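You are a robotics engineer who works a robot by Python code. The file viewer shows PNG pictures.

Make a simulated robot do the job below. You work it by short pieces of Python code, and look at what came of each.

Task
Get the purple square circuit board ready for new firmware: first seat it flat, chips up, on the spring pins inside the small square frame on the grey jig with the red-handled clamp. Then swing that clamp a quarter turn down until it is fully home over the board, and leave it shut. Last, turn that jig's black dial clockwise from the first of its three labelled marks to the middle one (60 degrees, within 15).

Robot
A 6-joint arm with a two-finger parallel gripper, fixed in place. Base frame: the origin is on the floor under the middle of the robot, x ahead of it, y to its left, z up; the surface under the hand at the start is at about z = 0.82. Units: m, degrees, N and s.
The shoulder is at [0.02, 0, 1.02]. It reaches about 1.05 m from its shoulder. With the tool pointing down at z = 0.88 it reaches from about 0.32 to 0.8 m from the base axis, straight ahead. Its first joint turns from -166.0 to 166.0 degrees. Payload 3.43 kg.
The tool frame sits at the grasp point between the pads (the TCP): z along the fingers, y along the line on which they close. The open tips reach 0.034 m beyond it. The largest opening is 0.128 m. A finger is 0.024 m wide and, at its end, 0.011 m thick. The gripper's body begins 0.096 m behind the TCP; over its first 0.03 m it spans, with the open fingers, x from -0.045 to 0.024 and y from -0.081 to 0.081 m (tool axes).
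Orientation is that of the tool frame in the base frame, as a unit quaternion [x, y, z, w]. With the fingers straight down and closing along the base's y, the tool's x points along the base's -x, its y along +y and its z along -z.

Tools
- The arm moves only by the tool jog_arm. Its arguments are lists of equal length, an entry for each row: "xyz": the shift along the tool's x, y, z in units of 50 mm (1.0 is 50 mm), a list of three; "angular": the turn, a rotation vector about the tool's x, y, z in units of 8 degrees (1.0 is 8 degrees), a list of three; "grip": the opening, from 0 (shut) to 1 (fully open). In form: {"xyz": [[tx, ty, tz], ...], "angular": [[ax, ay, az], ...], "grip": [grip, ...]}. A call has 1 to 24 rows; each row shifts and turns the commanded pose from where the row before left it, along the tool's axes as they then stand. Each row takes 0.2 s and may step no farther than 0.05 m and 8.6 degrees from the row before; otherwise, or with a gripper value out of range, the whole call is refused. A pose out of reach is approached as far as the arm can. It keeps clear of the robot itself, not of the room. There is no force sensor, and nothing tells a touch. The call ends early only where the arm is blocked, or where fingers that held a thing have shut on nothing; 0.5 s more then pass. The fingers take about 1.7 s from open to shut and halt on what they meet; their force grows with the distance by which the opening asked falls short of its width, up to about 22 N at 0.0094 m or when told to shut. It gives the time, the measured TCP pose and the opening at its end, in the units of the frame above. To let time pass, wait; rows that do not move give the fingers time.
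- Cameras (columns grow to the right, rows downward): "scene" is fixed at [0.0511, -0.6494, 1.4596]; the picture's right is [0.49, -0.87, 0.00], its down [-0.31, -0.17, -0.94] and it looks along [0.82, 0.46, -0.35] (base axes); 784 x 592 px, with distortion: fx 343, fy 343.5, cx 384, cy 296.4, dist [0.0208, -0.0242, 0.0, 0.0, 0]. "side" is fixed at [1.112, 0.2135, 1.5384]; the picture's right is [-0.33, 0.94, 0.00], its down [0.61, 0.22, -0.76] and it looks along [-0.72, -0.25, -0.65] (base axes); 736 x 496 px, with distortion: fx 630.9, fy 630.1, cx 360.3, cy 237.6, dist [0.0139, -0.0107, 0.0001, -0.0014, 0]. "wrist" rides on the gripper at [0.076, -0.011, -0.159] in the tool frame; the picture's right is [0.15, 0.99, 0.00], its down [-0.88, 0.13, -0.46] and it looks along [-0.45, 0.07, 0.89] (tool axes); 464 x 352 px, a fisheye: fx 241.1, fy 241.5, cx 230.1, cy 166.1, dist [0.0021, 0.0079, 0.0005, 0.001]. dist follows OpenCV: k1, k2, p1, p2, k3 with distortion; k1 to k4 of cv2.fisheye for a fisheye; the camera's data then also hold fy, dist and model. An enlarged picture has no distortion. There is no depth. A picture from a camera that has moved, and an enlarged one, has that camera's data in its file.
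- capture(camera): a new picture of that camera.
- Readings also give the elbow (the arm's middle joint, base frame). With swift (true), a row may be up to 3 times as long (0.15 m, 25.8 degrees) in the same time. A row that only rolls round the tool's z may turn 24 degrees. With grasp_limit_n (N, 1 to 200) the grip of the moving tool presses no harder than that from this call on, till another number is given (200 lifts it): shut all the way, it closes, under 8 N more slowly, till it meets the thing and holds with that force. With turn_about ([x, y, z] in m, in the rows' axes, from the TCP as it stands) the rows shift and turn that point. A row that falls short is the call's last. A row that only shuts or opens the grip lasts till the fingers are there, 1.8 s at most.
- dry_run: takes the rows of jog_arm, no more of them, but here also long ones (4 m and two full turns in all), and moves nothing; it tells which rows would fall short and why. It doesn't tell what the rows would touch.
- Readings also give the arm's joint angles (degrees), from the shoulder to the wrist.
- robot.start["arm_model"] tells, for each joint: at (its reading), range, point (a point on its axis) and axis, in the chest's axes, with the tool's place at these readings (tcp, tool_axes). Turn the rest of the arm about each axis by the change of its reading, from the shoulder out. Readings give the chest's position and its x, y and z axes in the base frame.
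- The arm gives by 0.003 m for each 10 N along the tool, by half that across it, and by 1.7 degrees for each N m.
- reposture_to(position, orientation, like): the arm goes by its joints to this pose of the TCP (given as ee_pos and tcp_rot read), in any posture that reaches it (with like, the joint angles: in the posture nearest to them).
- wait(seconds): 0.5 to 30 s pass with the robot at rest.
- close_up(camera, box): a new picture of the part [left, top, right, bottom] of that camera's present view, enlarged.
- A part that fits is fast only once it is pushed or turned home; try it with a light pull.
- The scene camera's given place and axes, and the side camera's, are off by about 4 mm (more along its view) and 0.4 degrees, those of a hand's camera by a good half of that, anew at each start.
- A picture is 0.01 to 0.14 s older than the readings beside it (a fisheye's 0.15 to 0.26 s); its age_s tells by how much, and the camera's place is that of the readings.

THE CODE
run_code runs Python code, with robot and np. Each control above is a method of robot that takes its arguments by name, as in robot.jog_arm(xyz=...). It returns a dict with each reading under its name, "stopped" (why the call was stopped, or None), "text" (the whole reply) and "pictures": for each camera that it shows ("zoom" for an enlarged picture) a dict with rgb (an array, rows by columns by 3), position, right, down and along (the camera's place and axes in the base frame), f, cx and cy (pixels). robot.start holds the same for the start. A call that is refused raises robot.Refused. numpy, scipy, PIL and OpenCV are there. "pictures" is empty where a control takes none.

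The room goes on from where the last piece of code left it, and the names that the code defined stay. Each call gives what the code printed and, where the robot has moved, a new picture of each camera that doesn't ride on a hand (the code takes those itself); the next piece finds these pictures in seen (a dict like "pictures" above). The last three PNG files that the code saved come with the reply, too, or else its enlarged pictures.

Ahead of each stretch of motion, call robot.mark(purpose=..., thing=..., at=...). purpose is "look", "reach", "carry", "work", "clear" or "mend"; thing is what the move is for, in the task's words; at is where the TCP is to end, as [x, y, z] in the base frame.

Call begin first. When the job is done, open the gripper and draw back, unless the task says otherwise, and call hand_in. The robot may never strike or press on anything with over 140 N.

Request:
begin()

```text
The code runs in /workdir/runs/start0.
time_s: 0.0
ee_pos: [0.4658, 0.0382, 1.1864]
tcp_rot: [0.001, 1.0, 0.0, 0.001]
finger_gap: 0.128
joint angles: [-5.1, 0.6, 0.0, 92.1, 0.0, 87.3, 5.1]
elbow: [0.0623, 0.006, 1.4204]
chest position: [-0.0, -0.0004, 1.0182]
chest axes: [[1.0, -0.0004, -0.0002], [0.0004, 1.0, 0.0], [0.0002, 0.0, 1.0]]
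at 0 s; pictures: scene, side
```

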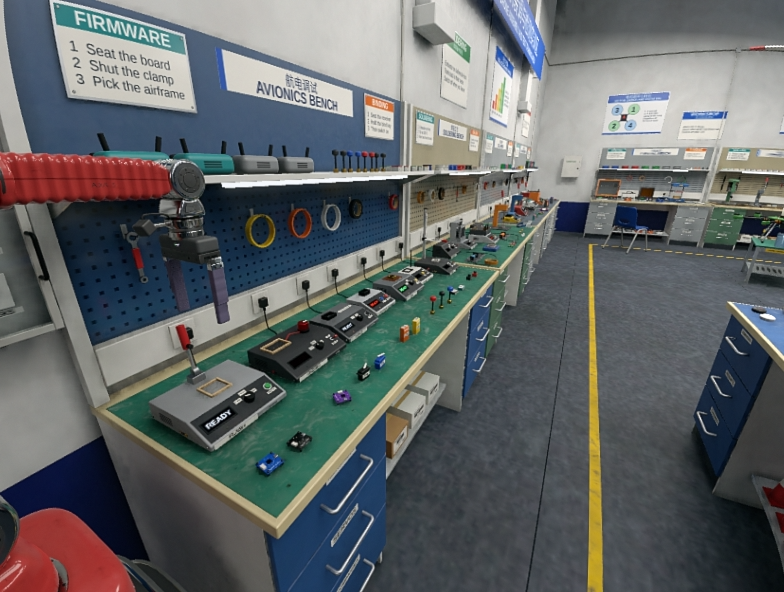

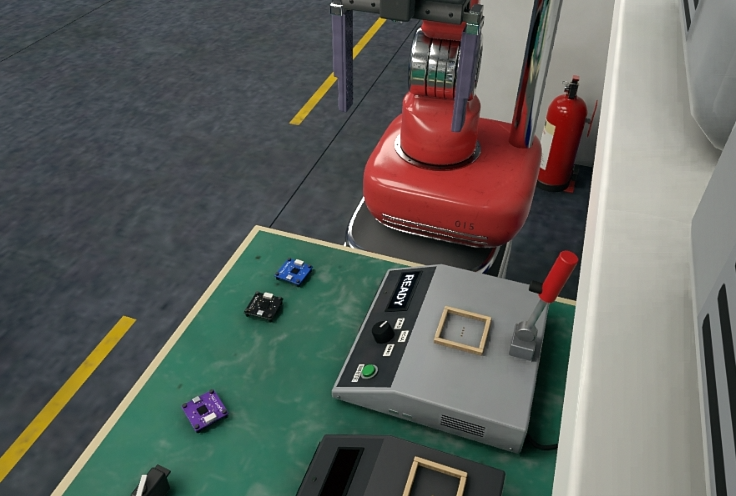

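```python
from PIL import Image
import cv2
print({k:v for k,v in robot.start.items() if k not in('pictures',)})
for k,v in robot.start['pictures'].items(): print(k,{a:b for a,b in v.items() if a!='rgb'})
def save(p,n): Image.fromarray(p['rgb'].astype(np.uint8)).save(n)
w0=robot.capture(camera='wrist')['pictures']; print(w0.keys())
w0=w0['wrist']; print({a:b for a,b in w0.items() if a!='rgb'})
z1=robot.close_up(camera='side',box=[320,240,600,460])['pictures']['zoom']; print({a:b for a,b in z1.items() if a!='rgb'},z1['rgb'].shape)
z2=robot.close_up(camera='scene',box=[140,310,320,460])['pictures']['zoom']
save(w0,'w0.png');save(z1,'z1.png');save(z2,'z2.png')
```

```text
{'stopped': None, 'text': 'time_s: 0.0\nee_pos: [0.4658, 0.0382, 1.1864]\ntcp_rot: [0.001, 1.0, 0.0, 0.001]\nfinger_gap: 0.128\njoint angles: [-5.1, 0.6, 0.0, 92.1, 0.0, 87.3, 5.1]\nelbow: [0.0623, 0.006, 1.4204]\nchest position: [-0.0, -0.0004, 1.0182]\nchest axes: [[1.0, -0.0004, -0.0002], [0.0004, 1.0, 0.0], [0.0002, 0.0, 1.0]]', 'time_s': 0.0, 'ee_pos': [0.4658, 0.0382, 1.1864], 'tcp_rot': [0.001, 1.0, 0.0, 0.001], 'finger_gap': 0.128, 'joint angles': [-5.1, 0.6, 0.0, 92.1, 0.0, 87.3, 5.1], 'elbow': [0.0623, 0.006, 1.4204], 'chest position': [-0.0, -0.0004, 1.0182], 'chest axes': [[1.0, -0.0004, -0.0002], [0.0004, 1.0, 0.0], [0.0002, 0.0, 1.0]], 'arm_model': {'at': [-5.07, 0.57, 0.0, 92.08, 0.0, 87.33, 5.11], 'range': [[-164.0, 164.0], [-84.0, 118.0], [0.0, 0.0], [2.0, 147.0], [-164.0, 164.0], [-115.0, 115.0], [-172.0, 172.0]], 'point': [[0.0198, 0.0, -0.1735], [0.0198, 0.0, 0.0015], [0.0209, 0.0001, 0.121], [0.0635, 0.0039, 0.3995], [0.1932, 0.0154, 0.4336], [0.4649, 0.0395, 0.421], [0.465, 0.0395, 0.351]], 'axis': [[0.0002, 0.0, -1.0], [-0.0883, 0.9961, 0.0], [0.0, 0.0, 0.0], [-0.0883, 0.9961, 0.0],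 [0.995, 0.0883, -0.0459], [-0.0883, 0.9961, 0.0], [0.0006, 0.0001, -1.0]], 'slides': [False, False, False, False, False, False, False], 'tcp': [0.4651, 0.0395, 0.17], 'tool_axes': [[-1.0, 0.0008, -0.0006], [0.0008, 1.0, 0.0001], [0.0006, 0.0001, -1.0]]}}
scene {'position': array([ 0.0511, -0.6494,  1.4596]), 'right': array([ 0.4869, -0.8735,  0.    ]), 'down': array([-0.3089, -0.1722, -0.9354]), 'along': array([ 0.817 ,  0.4554, -0.3537]), 'f': 343.0, 'cx': 384.0, 'cy': 296.4, 'fy': 343.5, 'dist': array([ 0.0208, -0.0242,  0.    ,  0.    ,  0.    ]), 'model': 'radial', 'age_s': 0.077}
wrist {'position': array([0.388 , 0.0272, 1.3454]), 'right': array([-1.446e-01,  9.895e-01, -4.000e-04]), 'down': array([0.8806, 0.1289, 0.456 ]), 'along': array([ 0.4511,  0.0656, -0.8901]), 'f': 241.1, 'cx': 230.1, 'cy': 166.1, 'fy': 241.5, 'dist': array([0.0021, 0.0079, 0.0005, 0.001 ]), 'model': 'fisheye', 'age_s': 0.151}
side {'position': array([1.112 , 0.2135, 1.5384]), 'right': array([-0.3306,  0.9438,  0.    ]), 'down': array([ 0.6142,  0.2152, -0.7593]), 'along': array([-0.7166, -0.2511, -0.6508]), 'f': 630.9, 'cx': 360.3, 'cy': 237.6, 'fy': 630.1, 'dist': array([ 0.0139, -0.0107,  0.0001, -0.0014,  0.    ]), 'model': 'radial', 'age_s': 0.078}
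dict_keys(['wrist'])
{'position': array([0.388 , 0.0272, 1.3454]), 'right': array([-1.446e-01,  9.895e-01, -4.000e-04]), 'down': array([0.8806, 0.1289, 0.456 ]), 'along': array([ 0.4511,  0.0656, -0.8901]), 'f': 241.1, 'cx': 230.1, 'cy': 166.1, 'fy': 241.5, 'dist': array([0.0021, 0.0079, 0.0005, 0.001 ]), 'model': 'fisheye', 'age_s': 0.151}
{'position': array([1.112 , 0.2135, 1.5384]), 'right': array([-0.3306,  0.9438,  0.    ]), 'down': array([ 0.6142,  0.2152, -0.7593]), 'along': array([-0.7166, -0.2511, -0.6508]), 'f': 1431.8, 'cx': 141.7, 'cy': -5.6, 'age_s': 0.078} (499, 736, 3)
at 0 s; pictures: w0.png, z1.png, z2.png
```

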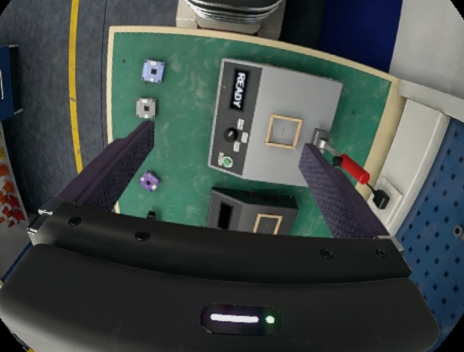

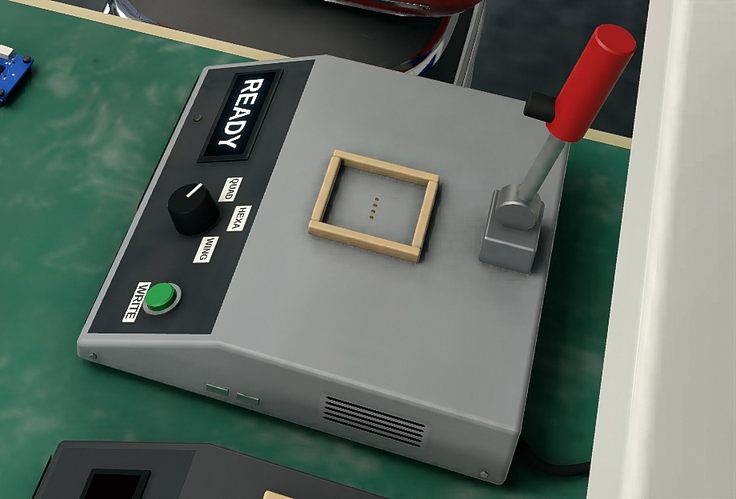

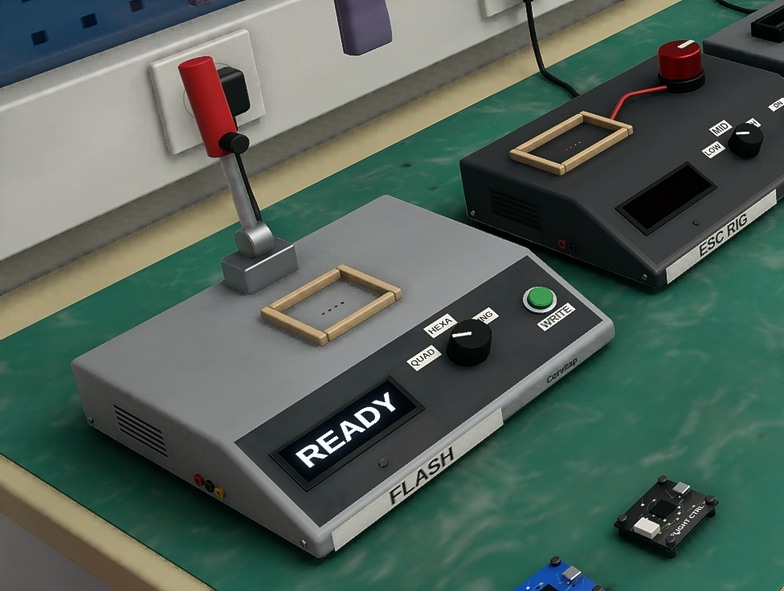

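```python
def cu(cam,box,n=None):
    p=robot.close_up(camera=cam,box=box)['pictures']['zoom']
    if n: save(p,n)
    return p
b1=cu('side',[160,380,252,442],'b1.png')
b2=cu('scene',[318,379,366,415],'b2.png')
b3=cu('wrist',[118,156,182,204],'b3.png')
for p in(b1,b2,b3): print({a:b for a,b in p.items() if a!='rgb'},p['rgb'].shape)
```

```text
{'position': array([1.112 , 0.2135, 1.5384]), 'right': array([-0.3306,  0.9438,  0.    ]), 'down': array([ 0.6142,  0.2152, -0.7593]), 'along': array([-0.7166, -0.2511, -0.6508]), 'f': 5067.4, 'cx': 1603.2, 'cy': -1141.5, 'age_s': 0.078} (499, 736, 3)
{'position': array([ 0.0511, -0.6494,  1.4596]), 'right': array([ 0.4869, -0.8735,  0.    ]), 'down': array([-0.3089, -0.1722, -0.9354]), 'along': array([ 0.817 ,  0.4554, -0.3537]), 'f': 4673.2, 'cx': 962.6, 'cy': -1070.7, 'age_s': 0.077} (591, 784, 3)
{'position': array([0.388 , 0.0272, 1.3454]), 'right': array([-1.446e-01,  9.895e-01, -4.000e-04]), 'down': array([0.8806, 0.1289, 0.456 ]), 'along': array([ 0.4511,  0.0656, -0.8901]), 'f': 1529.1, 'cx': 772.9, 'cy': 135.9, 'age_s': 0.151} (464, 464, 3)
at 0 s; pictures: b1.png, b2.png, b3.png
```

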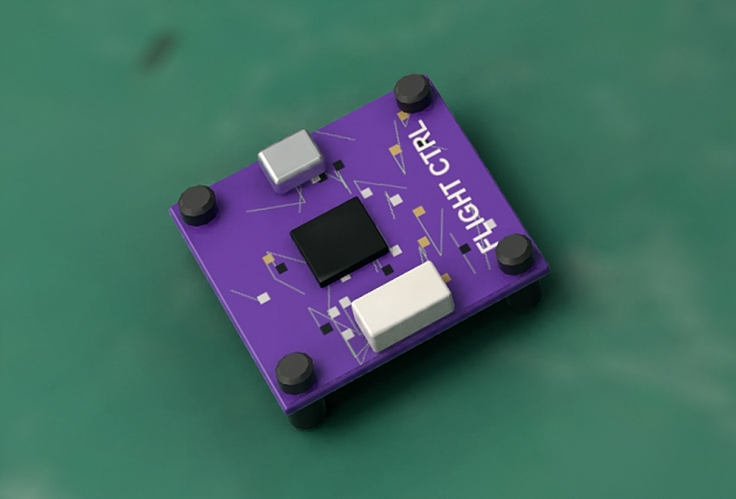

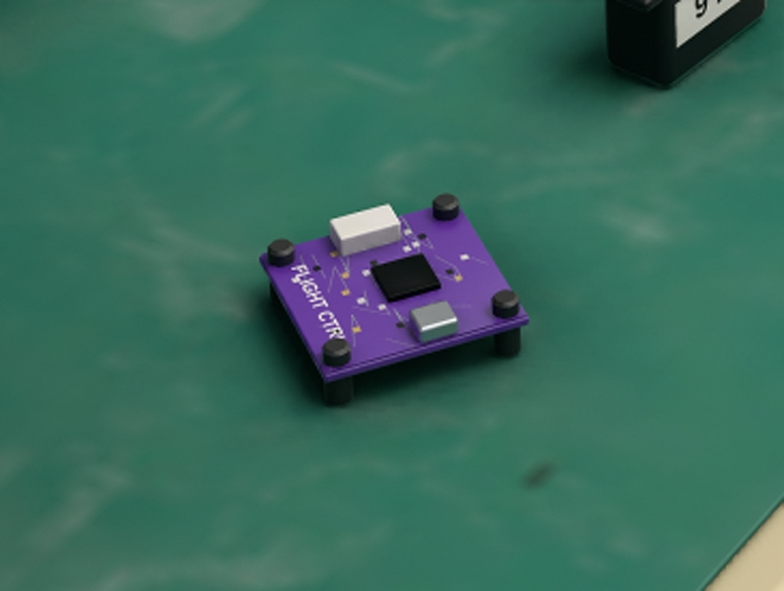

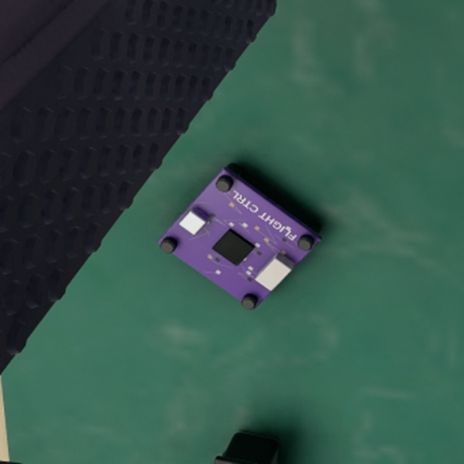

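```python
f1=cu('side',[420,295,510,365],'f1.png')
f2=cu('scene',[190,368,240,406],'f2.png')
f3=cu('wrist',[258,106,310,158],'f3.png')
for p in(f1,f2,f3): print({a:b for a,b in p.items() if a!='rgb'},p['rgb'].shape)
```

```text
{'position': array([1.112 , 0.2135, 1.5384]), 'right': array([-0.3306,  0.9438,  0.    ]), 'down': array([ 0.6142,  0.2152, -0.7593]), 'along': array([-0.7166, -0.2511, -0.6508]), 'f': 4496.7, 'cx': -378.5, 'cy': -409.5, 'age_s': 0.078} (499, 736, 3)
{'position': array([ 0.0511, -0.6494,  1.4596]), 'right': array([ 0.4869, -0.8735,  0.    ]), 'down': array([-0.3089, -0.1722, -0.9354]), 'along': array([ 0.817 ,  0.4554, -0.3537]), 'f': 4673.2, 'cx': 2685.4, 'cy': -932.5, 'age_s': 0.077} (591, 784, 3)
{'position': array([0.388 , 0.0272, 1.3454]), 'right': array([-1.446e-01,  9.895e-01, -4.000e-04]), 'down': array([0.8806, 0.1289, 0.456 ]), 'along': array([ 0.4511,  0.0656, -0.8901]), 'f': 1731.0, 'cx': -173.3, 'cy': 489.3, 'age_s': 0.151} (464, 464, 3)
at 0 s; pictures: f1.png, f2.png, f3.png
```

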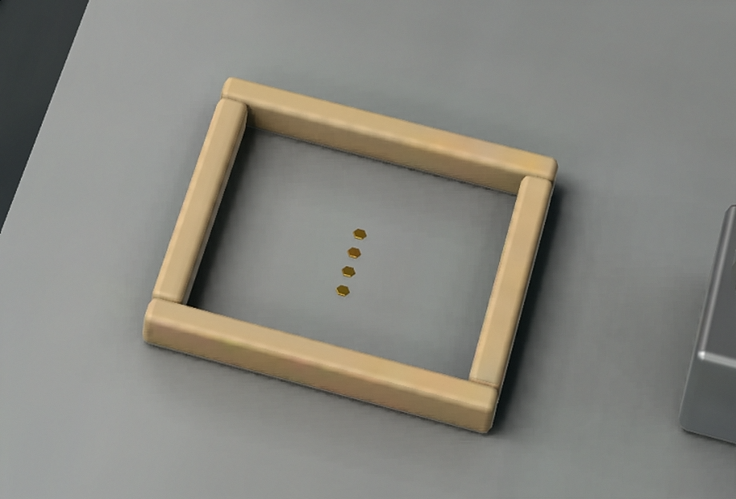

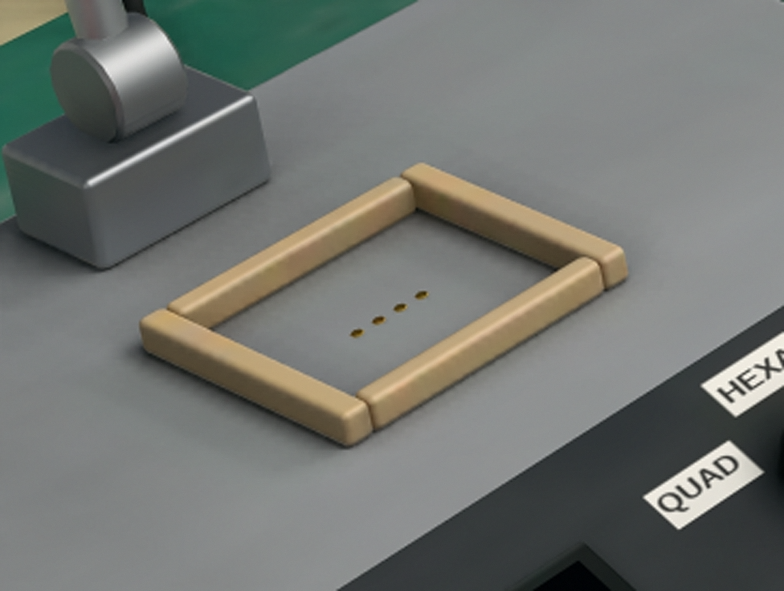

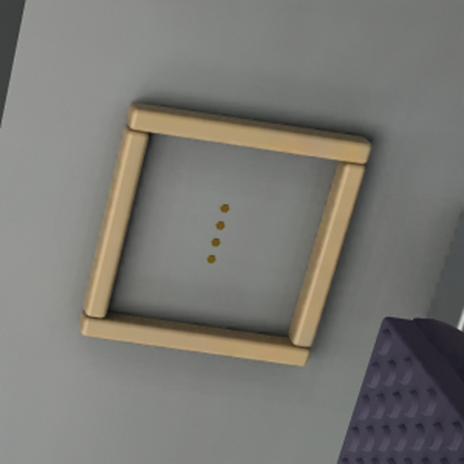

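```python
c1=cu('side',[460,240,630,370],'c1.png')
c2=cu('scene',[150,316,240,392],'c2.png')
c3=cu('wrist',[300,112,380,192],'c3.png')
for p in(c1,c2,c3): print({a:b for a,b in p.items() if a!='rgb'},p['rgb'].shape)
```

```text
{'position': array([1.112 , 0.2135, 1.5384]), 'right': array([-0.3306,  0.9438,  0.    ]), 'down': array([ 0.6142,  0.2152, -0.7593]), 'along': array([-0.7166, -0.2511, -0.6508]), 'f': 2421.3, 'cx': -340.9, 'cy': -9.4, 'age_s': 0.078} (499, 736, 3)
{'position': array([ 0.0511, -0.6494,  1.4596]), 'right': array([ 0.4869, -0.8735,  0.    ]), 'down': array([-0.3089, -0.1722, -0.9354]), 'along': array([ 0.817 ,  0.4554, -0.3537]), 'f': 2683.7, 'cx': 1864.8, 'cy': -152.9, 'age_s': 0.077} (591, 784, 3)
{'position': array([0.388 , 0.0272, 1.3454]), 'right': array([-1.446e-01,  9.895e-01, -4.000e-04]), 'down': array([0.8806, 0.1289, 0.456 ]), 'along': array([ 0.4511,  0.0656, -0.8901]), 'f': 1077.8, 'cx': -322.1, 'cy': 306.6, 'age_s': 0.151} (464, 464, 3)
at 0 s; pictures: c1.png, c2.png, c3.png
```

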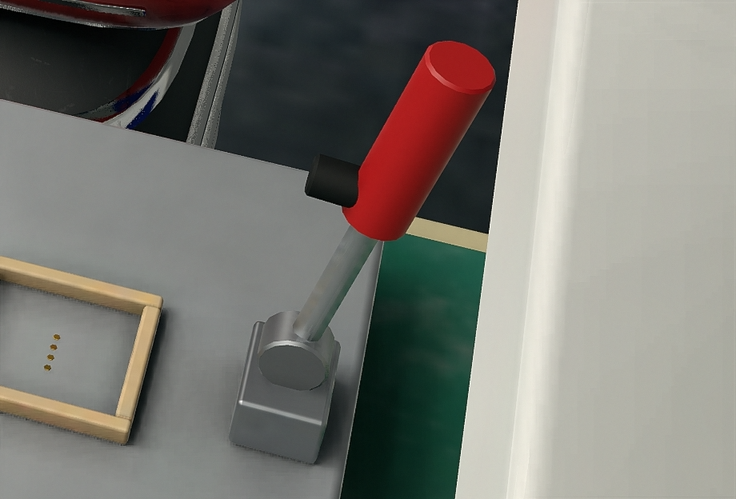

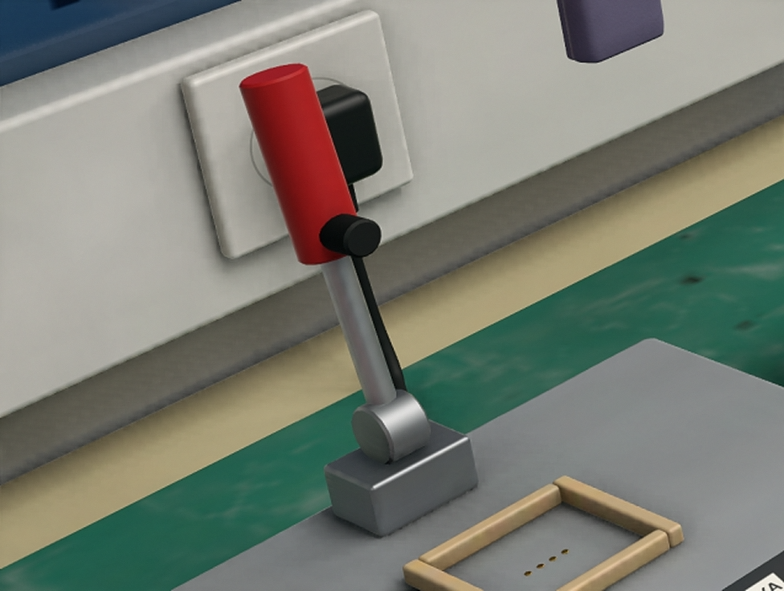

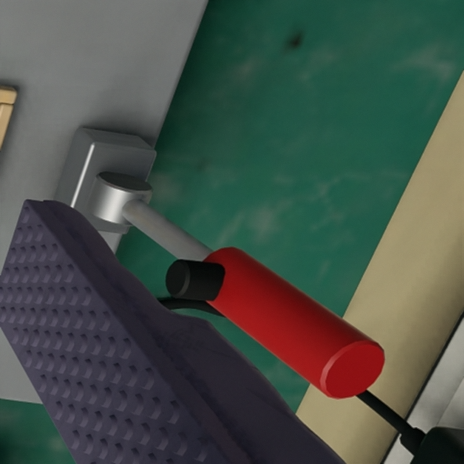

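```python
d1=cu('side',[340,300,440,370],'d1.png')
d2=cu('scene',[224,378,274,414],'d2.png')
d3=cu('wrist',[208,110,258,160],'d3.png')
for p in(d1,d2,d3): print({a:b for a,b in p.items() if a!='rgb'},p['rgb'].shape)
```

```text
{'position': array([1.112 , 0.2135, 1.5384]), 'right': array([-0.3306,  0.9438,  0.    ]), 'down': array([ 0.6142,  0.2152, -0.7593]), 'along': array([-0.7166, -0.2511, -0.6508]), 'f': 4496.7, 'cx': 156.1, 'cy': -445.2, 'age_s': 0.078} (499, 736, 3)
{'position': array([ 0.0511, -0.6494,  1.4596]), 'right': array([ 0.4869, -0.8735,  0.    ]), 'down': array([-0.3089, -0.1722, -0.9354]), 'along': array([ 0.817 ,  0.4554, -0.3537]), 'f': 4673.2, 'cx': 2224.7, 'cy': -1054.6, 'age_s': 0.077} (591, 784, 3)
{'position': array([0.388 , 0.0272, 1.3454]), 'right': array([-1.446e-01,  9.895e-01, -4.000e-04]), 'down': array([0.8806, 0.1289, 0.456 ]), 'along': array([ 0.4511,  0.0656, -0.8901]), 'f': 1731.0, 'cx': 210.4, 'cy': 459.1, 'age_s': 0.151} (464, 464, 3)
at 0 s; pictures: d1.png, d2.png, d3.png
```

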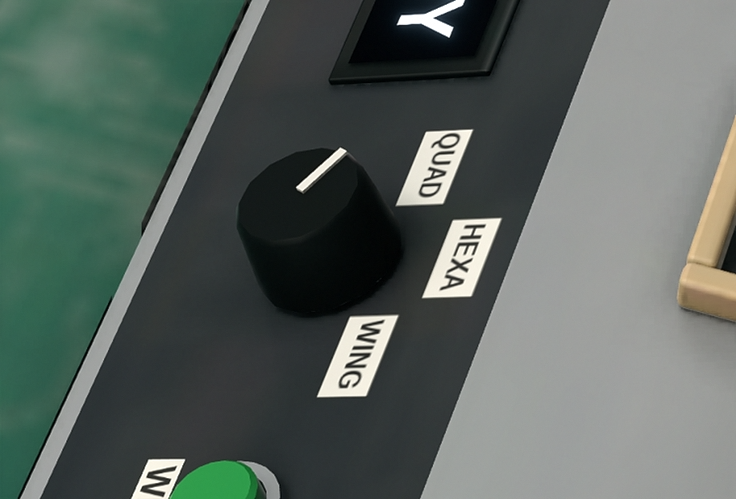

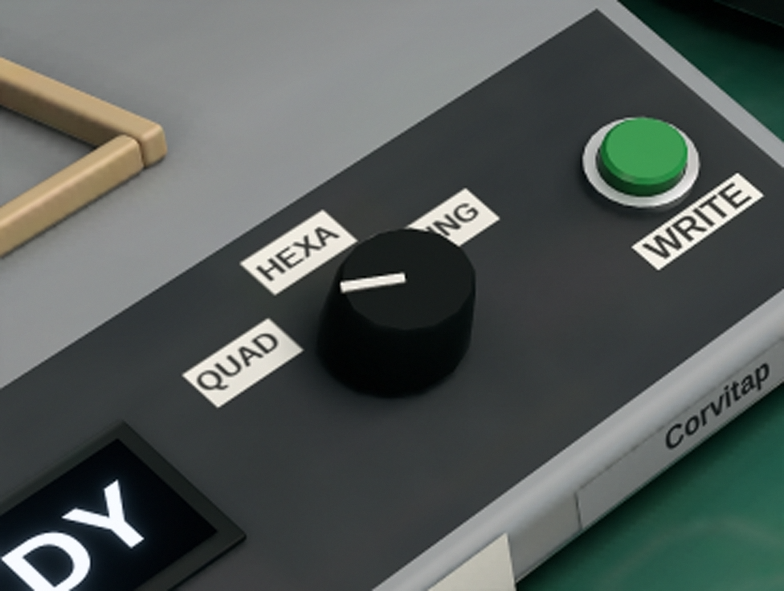

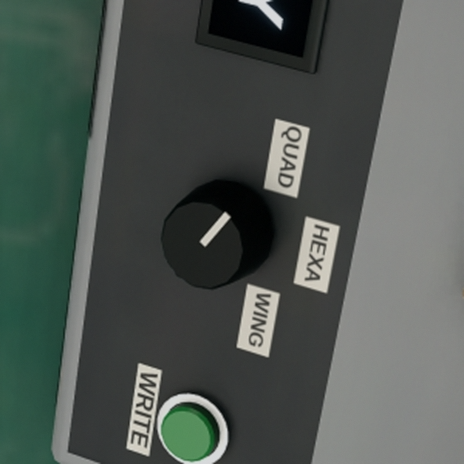

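```python
from scipy.spatial.transform import Rotation as Rot
from scipy.optimize import least_squares
np.set_printoptions(precision=4,suppress=True,linewidth=160)
def camR(p):
    M=np.array([p['right'],p['down'],p['along']]).T
    u,s,vt=np.linalg.svd(M); return u@vt
corr={'side':np.zeros(6),'scene':np.zeros(6),'wrist':np.zeros(6)}
def cname(p):
    if np.linalg.norm(p['position']-[1.112,0.2135,1.5384])<1e-3: return 'side'
    if np.linalg.norm(p['position']-[0.0511,-0.6494,1.4596])<1e-3: return 'scene'
    return 'wrist'
def pose(p,cr=None):
    c=(cr or corr)[cname(p)]; R=camR(p)
    return p['position']+R@c[:3], R@Rot.from_rotvec(c[3:]).as_matrix()
def proj(p,X,cr=None):
    o,R=pose(p,cr); v=(np.asarray(X)-o)@R
    return np.stack([p['f']*v[...,0]/v[...,2]+p['cx'],p['f']*v[...,1]/v[...,2]+p['cy']],-1)
def ray(p,uv):
    o,R=pose(p); d=R@np.array([(uv[0]-p['cx'])/p['f'],(uv[1]-p['cy'])/p['f'],1]); return o,d/np.linalg.norm(d)
def tri(obs):
    A=np.zeros((3,3));b=np.zeros(3)
    for p,uv in obs:
        o,d=ray(p,uv);M=np.eye(3)-np.outer(d,d);A+=M;b+=M@o
    X=np.linalg.solve(A,b)
    return X,[round(1000*float(np.linalg.norm(np.cross(X-ray(p,uv)[0],ray(p,uv)[1]))),2) for p,uv in obs]
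def onz(p,uv,z):
    o,d=ray(p,uv); return o+d*(z-o[2])/d[2]
P={
'A':[(b1,(411,87)),(b2,(336,347)),(b3,(223,184))],
'B':[(b1,(514,248)),(b2,(280,247)),(b3,(305,244))],
'C':[(b1,(294,367)),(b2,(446,202)),(b3,(249,302))],
'D':[(b1,(196,199)),(b2,(506,298)),(b3,(167,246))],
'p1':[(f1,(360,233.5)),(f2,(356,332.5)),(f3,(225,208.5))],
'p2':[(f1,(354,252.5)),(f2,(378,320)),(f3,(220,225.5))],
'p3':[(f1,(348.5,271)),(f2,(400,307)),(f3,(216,242.5))],
'p4':[(f1,(343,290)),(f2,(421,294.5)),(f3,(211,259))],
'qTL':[(d1,(473,129)),(d2,(182,375)),(d3,(310,125))],
'qTR':[(d1,(443,204)),(d2,(269,319)),(d3,(298,198))],
'qBR':[(d1,(396,206)),(d2,(303,350)),(d3,(264,191))],
'qBL':[(d1,(425,131)),(d2,(217,407)),(d3,(276,119))],
'hTL':[(d1,(502,218)),(d2,(240,264)),(d3,(340,223))],
'hTR':[(d1,(471,296)),(d2,(324,210)),(d3,(327,293))],
'hBR':[(d1,(422,298)),(d2,(358,241)),(d3,(294,286))],
'hBL':[(d1,(453,219)),(d2,(274,295)),(d3,(305,217))],
'wTL':[(d1,(398,315)),(d3,(280,291))],
'wTR':[(d1,(366,396)),(d2,(466,188)),(d3,(269,357))],
'wBR':[(d1,(317,397)),(d2,(500,218)),(d3,(236,350))],
'wBL':[(d1,(350,316)),(d3,(247,284))],
'pin':[(d1,(299,189)),(d2,(405,278)),(d3,(203,243))],
'pout':[(d1,(344,151)),(d2,(341,287)),(d3,(227,215))],
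'htop':[(c1,(461,66)),(c2,(273,75)),(c3,(356,370))],
}
for k,o in P.items(): print(k,*tri(o))
def bundle(P):
    keys=list(P); X0=np.array([tri(P[k])[0] for k in keys])
    names=['side','scene','wrist']
    sig={'side':np.r_[.003,.003,.005,[np.radians(.3)]*3],'scene':np.r_[.003,.003,.005,[np.radians(.3)]*3],'wrist':np.r_[.0017,.0017,.003,[np.radians(.17)]*3]}
    def res(x):
        cr={n:x[6*i:6*i+6] for i,n in enumerate(names)}; X=x[18:].reshape(-1,3); r=[]
        for k,Xk in zip(keys,X):
            for p,uv in P[k]: r+=list((proj(p,Xk,cr)-uv)/1.0)
        for n in names: r+=list(cr[n]/sig[n])
        return np.array(r)
    s=least_squares(res,np.r_[np.concatenate([corr[n] for n in names]),X0.ravel()],x_scale=1e-3)
    for i,n in enumerate(names): corr[n]=s.x[6*i:6*i+6]; print(n,corr[n][:3]*1000,np.degrees(corr[n][3:]))
    print('rms',np.sqrt(np.mean(s.fun[:-18]**2)))
    cov=np.linalg.inv(s.jac.T@s.jac); sd=np.sqrt(np.diag(cov))[18:].reshape(-1,3)
    return dict(zip(keys,s.x[18:].reshape(-1,3))),dict(zip(keys,sd))
X,SD=bundle(P)
for k,o in P.items(): print(k,X[k],tri(o)[1],SD[k]*1000)
```

```text
A [ 0.6979 -0.1401  0.8342] [1.72, 1.63, 0.2]
B [ 0.72   -0.1089  0.8341] [1.61, 1.7, 0.41]
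C [ 0.7509 -0.131   0.8339] [1.86, 1.7, 0.33]
D [ 0.7289 -0.1621  0.8344] [1.81, 1.77, 0.18]
p1 [0.5202 0.1576 0.8802] [0.7, 0.65, 1.06]
p2 [0.5253 0.1575 0.8801] [0.68, 0.64, 1.03]
p3 [0.5303 0.1575 0.8802] [0.71, 0.68, 1.09]
p4 [0.5352 0.1575 0.8802] [0.63, 0.64, 0.98]
qTL [0.5208 0.0738 0.87  ] [0.69, 0.22, 0.86]
qTR [0.5418 0.0739 0.87  ] [0.84, 0.56, 1.07]
qBR [0.542  0.0645 0.8661] [0.79, 0.82, 1.08]
qBL [0.5211 0.0643 0.8662] [0.9, 0.43, 0.96]
hTL [0.546  0.0866 0.8755] [0.63, 0.29, 0.8]
hTR [0.567  0.0866 0.8757] [0.75, 0.61, 1.01]
hBR [0.5673 0.0772 0.8717] [0.84, 0.98, 1.26]
hBL [0.5463 0.077  0.8718] [0.65, 0.67, 0.89]
wTL [0.5712 0.0737 0.8703] [0.75, 0.75]
wTR [0.5919 0.0738 0.87  ] [0.83, 0.64, 0.98]
wBR [0.5922 0.0642 0.8661] [0.73, 1.08, 1.17]
wBL [0.5717 0.0642 0.8669] [0.59, 0.59]
pin [0.5557 0.0486 0.8799] [0.79, 0.48, 0.92]
pout [0.5455 0.0543 0.8823] [0.61, 0.56, 0.72]
htop [0.5283 0.2633 1.0495] [0.87, 2.01, 1.82]
side [-0.4246  0.2159  3.4263] [ 0.0876  0.106  -0.1448]
scene [-0.3631 -0.3795 -4.176 ] [0.208  0.0832 0.0973]
wrist [0.2188 0.5886 0.8488] [-0.0288 -0.0143 -0.1144]
rms 0.5918142615646091
A [ 0.6979 -0.1385  0.8371] [0.12, 0.16, 0.18] [2.3468 2.0147 3.0242]
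B [ 0.7199 -0.1075  0.8372] [0.06, 0.08, 0.08] [2.3829 1.9964 3.0276]
C [ 0.7507 -0.1296  0.837 ] [0.11, 0.25, 0.33] [2.4494 2.0365 3.0369]
D [ 0.7288 -0.1605  0.8372] [0.05, 0.13, 0.14] [2.4103 2.0595 3.0316]
p1 [0.5204 0.1576 0.884 ] [0.07, 0.12, 0.08] [2.0938 2.0377 2.9247]
p2 [0.5254 0.1575 0.8839] [0.08, 0.14, 0.12] [2.097  2.0373 2.9232]
p3 [0.5305 0.1575 0.884 ] [0.04, 0.06, 0.06] [2.1003 2.0368 2.9212]
p4 [0.5354 0.1575 0.884 ] [0.1, 0.12, 0.16] [2.1039 2.0366 2.9197]
qTL [0.5212 0.0743 0.8736] [0.13, 0.35, 0.4] [2.0799 1.9204 2.9262]
qTR [0.542  0.0744 0.8735] [0.13, 0.17, 0.19] [2.0944 1.9209 2.9204]
qBR [0.5421 0.065  0.8695] [0.14, 0.37, 0.42] [2.0974 1.9162 2.9327]
qBL [0.5213 0.0649 0.8696] [0.17, 0.11, 0.11] [2.0829 1.9152 2.9382]
hTL [0.5463 0.0871 0.8791] [0.12, 0.38, 0.39] [2.0939 1.9288 2.9021]
hTR [0.5671 0.087  0.8794] [0.08, 0.17, 0.11] [2.1122 1.9295 2.8961]
hBR [0.5673 0.0777 0.8752] [0.2, 0.38, 0.43] [2.1152 1.924  2.9088]
hBL [0.5464 0.0776 0.8753] [0.11, 0.2, 0.28] [2.0964 1.9224 2.9135]
wTL [0.5709 0.0742 0.8731] [0.08, 0.08] [2.1284 1.9241 2.9234]
wTR [0.5919 0.0743 0.8736] [0.05, 0.12, 0.14] [2.1425 1.925  2.9091]
wBR [0.5921 0.0648 0.8696] [0.15, 0.38, 0.45] [2.1456 1.9206 2.9218]
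wBL [0.5714 0.0648 0.8696] [0.09, 0.09] [2.131  1.9188 2.9373]
pin [0.5559 0.0493 0.8833] [0.07, 0.15, 0.14] [2.0879 1.8815 2.8693]
pout [0.5457 0.055  0.8857] [0.13, 0.14, 0.23] [2.0775 1.8827 2.8646]
htop [0.5283 0.2625 1.0527] [0.16, 0.28, 0.4] [1.9929 2.1152 2.4293]
at 0 s; pictures: none, as the robot has not moved
```

```python
def show(p,n,pts=(),lines=(),s=2):
    im=cv2.resize(p['rgb'].astype(np.uint8),None,fx=s,fy=s,interpolation=cv2.INTER_CUBIC).copy()
    T=lambda X:tuple(int(round(v*16)) for v in (proj(p,X)+.5)*s-.5)
    for X_ in pts: cv2.circle(im,T(X_),40,(0,255,255),1,cv2.LINE_AA,4)
    for L in lines:
        for a,b in zip(L[:-1],L[1:]): cv2.line(im,T(a),T(b),(0,255,0),1,cv2.LINE_AA,4)
    Image.fromarray(im).save(n)
print('board corners')
for o in [[(b1,(429,75)),(b2,(325,378))],[(b1,(550,268)),(b2,(260,257))],[(b1,(286,409)),(b2,(457,202))],[(b1,(169,209)),(b2,(528,317))]]: print(tri(o))
print('frame top outer corners')
for o in [[(f1,(227,78)),(f2,(353,412)),(f3,(130,107))],[(f1,(558,160)),(f2,(139,321)),(f3,(372,143))],[(f1,(493,404)),(f2,(421,162)),(f3,(306,366))],[(f1,(145,316)),(f2,(627,250)),(f3,(81,333))]]: print(tri(o))
print('frame inner floor')
for p,uv in [(f1,(248,125)),(f2,(416,209)),(f3,(110,311))]: print(onz(p,uv,0.883))
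print('hinge faces')
print('block', tri([(c1,(240,403)),(c2,(469,437))]), tri([(c1,(256,322)),(c2,(372,487)),(c3,(92,141))]))
print('foot', tri([(c2,(364,238)),(c3,(178,277)),(c1,(313,175))]))
def onx(p,uv,x):
    o,d=ray(p,uv); return o+d*(x-o[0])/d[0]
print(onx(c1,(292,366),0.5375),onx(f2,(85,90),0.5185))
print('board feet',onx(b1,(307,414),0.7507),onx(b2,(339,396),0.6979),onx(b2,(507,348),0.7288))
print('white conn',tri([(b1,(432,261)),(b2,(330,219))]),tri([(b1,(352,303)),(b2,(389,204))]), 'chip',tri([(b1,(358,196)),(b2,(388,293))]))
def circ(c,n,r):
    n=np.array(n,float);n/=np.linalg.norm(n);a=np.cross(n,[.3,.5,.8]);a/=np.linalg.norm(a);b=np.cross(n,a)
    return [np.array(c)+r*(np.cos(t)*a+np.sin(t)*b) for t in np.linspace(0,2*np.pi,41)]
L=[circ(X['htop'],[0,0,1],.012),circ(X['htop']-[0,0,.065],[0,0,1],.012),[X['htop'],X['htop']-[0,0,.14]]]
show(c1,'o1.png',lines=L,s=1);show(c2,'o2.png',lines=L,s=1);show(c3,'o3.png',lines=L,s=1)
```

```text
board corners
(array([ 0.6926, -0.1391,  0.8331]), [0.15, 0.15])
(array([ 0.7192, -0.1021,  0.8332]), [0.12, 0.12])
(array([ 0.756 , -0.1287,  0.8335]), [0.07, 0.07])
(array([ 0.7299, -0.1654,  0.8335]), [0.12, 0.12])
frame top outer corners
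(array([0.496 , 0.1243, 0.8913]), [0.76, 1.08, 1.21])
(array([0.4955, 0.19  , 0.8908]), [0.17, 0.4, 0.44])
(array([0.5601, 0.1896, 0.8916]), [0.37, 0.45, 0.09])
(array([0.5602, 0.1245, 0.8908]), [0.3, 0.5, 0.28])
frame inner floor
[0.4993 0.1308 0.883 ]
[0.5558 0.187  0.883 ]
[0.555 0.133 0.883]
hinge faces
block (array([0.5477, 0.2234, 0.9047]), [0.11, 0.11]) (array([0.5089, 0.2229, 0.9048]), [0.5, 0.8, 0.85])
foot (array([0.5284, 0.2288, 0.996 ]), [0.52, 0.53, 0.11])
[0.5375 0.237  0.9177] [0.5185 0.233  0.9193]
board feet [ 0.7507 -0.1297  0.8237] [ 0.6979 -0.1385  0.8247] [ 0.7288 -0.1602  0.8243]
white conn (array([ 0.7286, -0.1157,  0.842 ]), [0.84, 0.84]) (array([ 0.7395, -0.1238,  0.8418]), [0.96, 0.96]) chip (array([ 0.7191, -0.1365,  0.8363]), [0.04, 0.04])
at 0 s; pictures: o1.png, o2.png, o3.png
```

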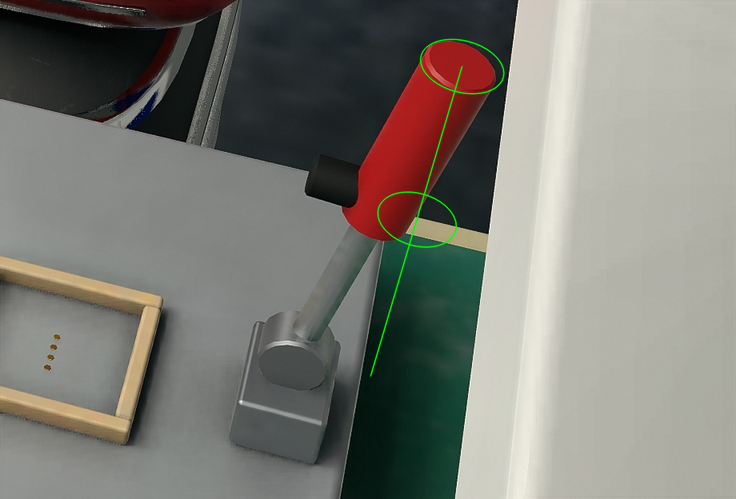

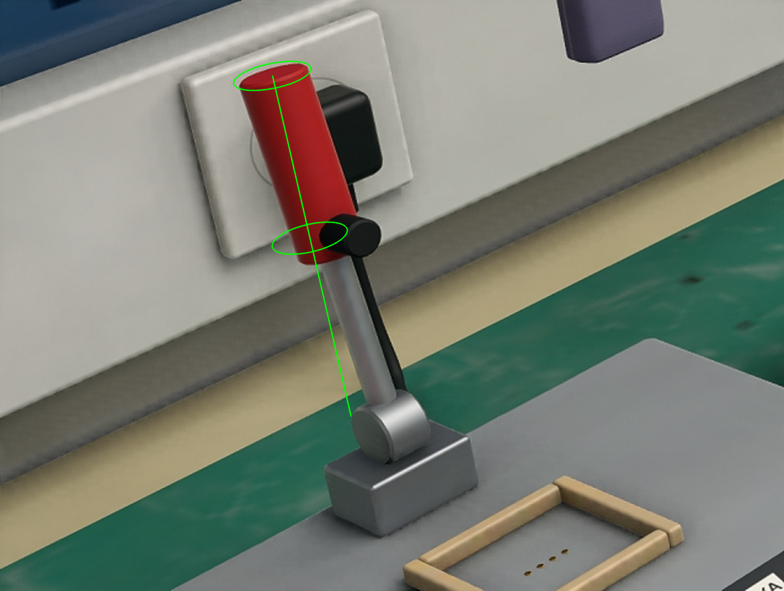

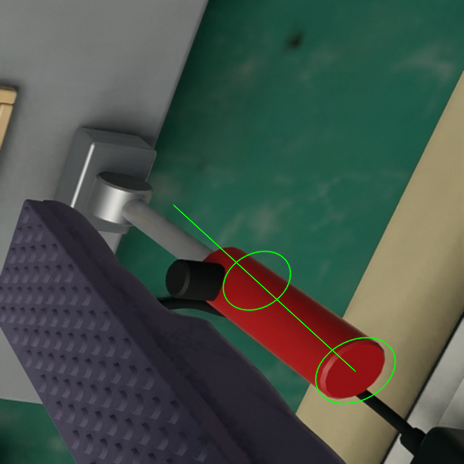

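```python
h1=cu('side',[490,310,566,366]); 
def r(x): return np.r_[proj(c1,[.5282+x[0],x[1],x[2]])-[292,366],(proj(f2,[.5282-x[0],x[1],x[2]])-[83,91])/1.7]
s=least_squares(r,[.01,.235,.917]);print(s.x,s.fun)
H=np.array([.5282,s.x[1],s.x[2]]);w=s.x[0]
u=X['htop']-H;print(np.linalg.norm(u),np.degrees(np.arctan2(u[1],u[2])));u/=np.linalg.norm(u)
L=[circ(H+[w,0,0],[1,0,0],.012),circ(H-[w,0,0],[1,0,0],.012),circ(X['htop'],u,.011),circ(H+u*.072,u,.011),[H,X['htop']]]
show(h1,'o1.png',lines=L,s=1);show(c2,'o2.png',lines=L,s=1);show(c3,'o3.png',lines=L,s=2)
pl=np.array([X[k] for k in X if k[0] in 'qhw' and k!='htop']);c=pl.mean(0);n=np.linalg.svd(pl-c)[2][2];n*=np.sign(n[2]);print(n,np.degrees(np.arccos(n[2])),(X['pin']-c)@n,(X['pout']-c)@n)
```

```text
[0.0081 0.2371 0.9167] [ 0.1485 -0.5275 -0.1948  0.5094]
0.13838935665507957 10.58537050477685
[ 0.     -0.3996  0.9167] 23.55377541393456 0.018864173551311356 0.01875824739729542
at 0 s; pictures: o1.png, o2.png, o3.png
```

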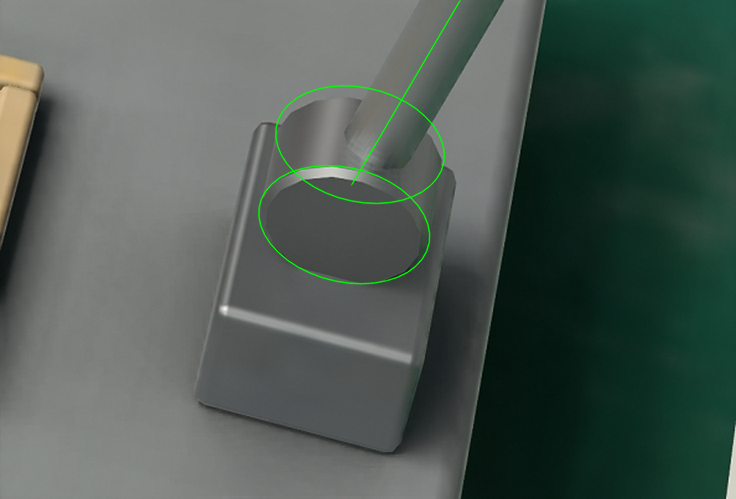

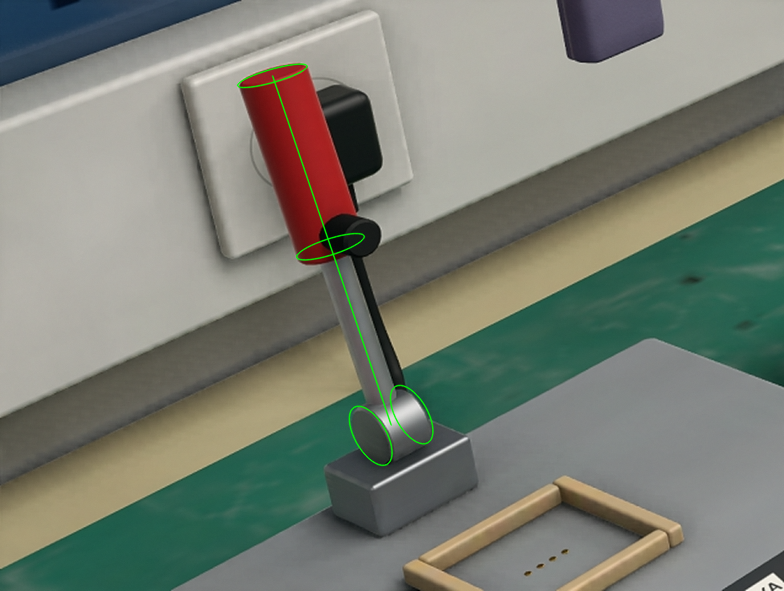

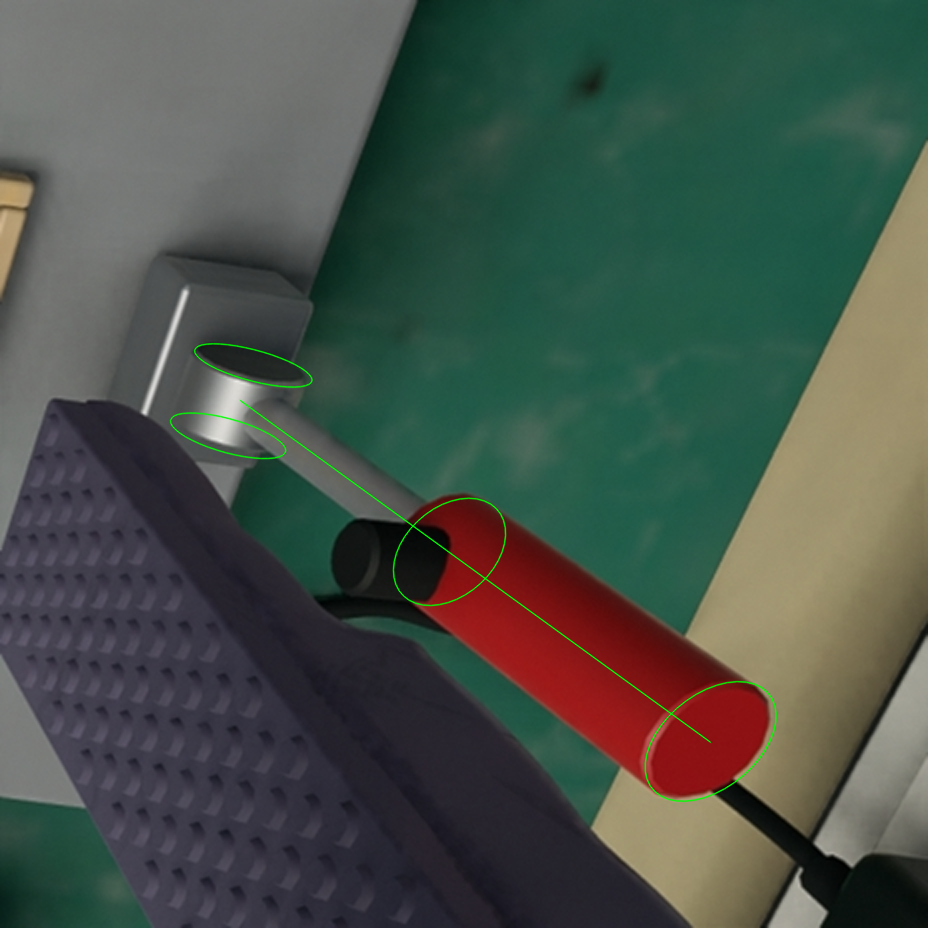

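```python
g1=cu('scene',[110,140,350,340],'g1.png')
g2=cu('side',[300,0,530,150],'g2.png')
g3=cu('scene',[0,100,260,300],'g3.png')
for uv in [(519,0),(456,498)]:
    o,d=ray(c1,uv);print(o,d[1]/d[2])
```

```text
[1.1098 0.2123 1.536 ] -0.13254807812390446
[1.1098 0.2123 1.536 ] -0.13177472279630126
at 0 s; pictures: g1.png, g2.png, g3.png
```

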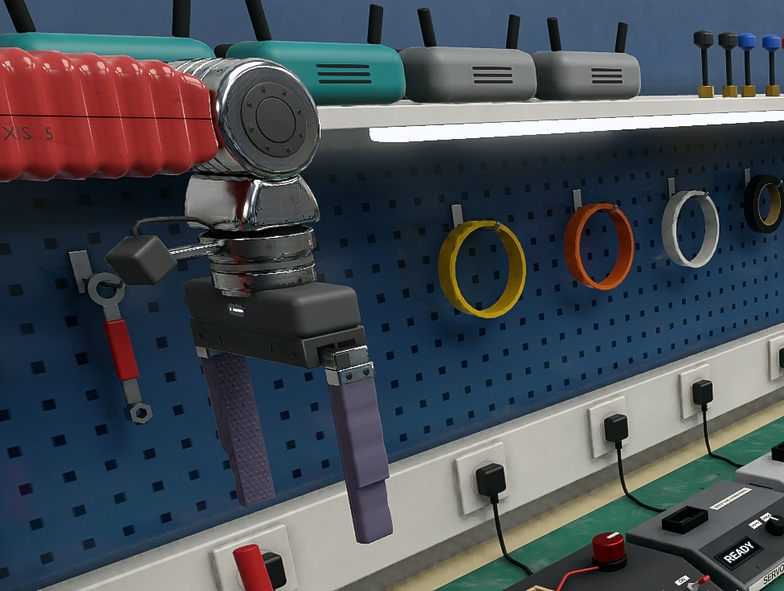

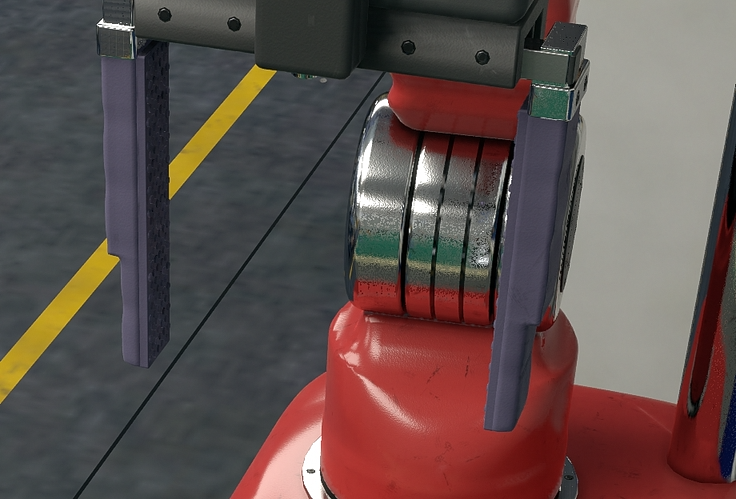

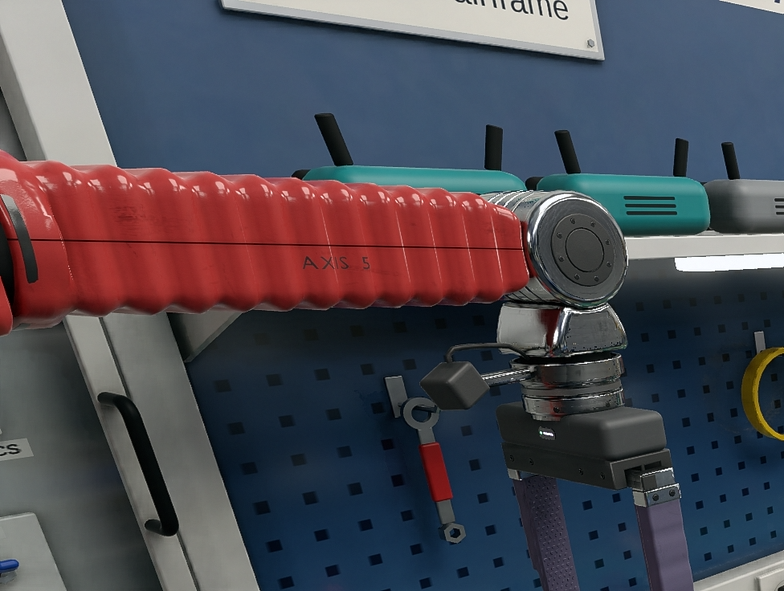

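```python
for uv in [(325,107),(325,129),(700,99),(700,114),(400,142)]:
    o,d=ray(g1,uv)
    t=(0.2123+0.132*(1.536-o[2])-o[1])/(d[1]+0.132*d[2]);print(uv,o+t*d)
st=robot.start
def TR(r): return np.array(r['ee_pos']),Rot.from_quat(r['tcp_rot']).as_matrix()
def fingers(p,R,gap):
    L=[]
    for s in(1,-1):
        q=[[.012,s*gap/2,.034],[-.012,s*gap/2,.034],[-.012,s*(gap/2+.011),.034],[.012,s*(gap/2+.011),.034],[.012,s*gap/2,.034]]
        L.append([p+R@np.array(a) for a in q])
        for x in(.012,-.012): L.append([p+R@np.array([x,s*gap/2,z]) for z in(.034,-.05)])
    return L
L=fingers(*TR(st),.128)
g4=cu('scene',[160,270,250,335]);g5=cu('side',[320,70,490,150])
show(g4,'o1.png',lines=L,s=1);show(g5,'o2.png',lines=L,s=1.5);show(c3,'o3.png',lines=L,s=1.5)
```

```text
(325, 107) [0.6622 0.2248 1.4413]
(325, 129) [0.6602 0.2273 1.4226]
(700, 99) [1.2172 0.2249 1.4408]
(700, 114) [1.219  0.2274 1.4216]
(400, 142) [0.7388 0.2292 1.4078]
at 0 s; pictures: o1.png, o2.png, o3.png
```

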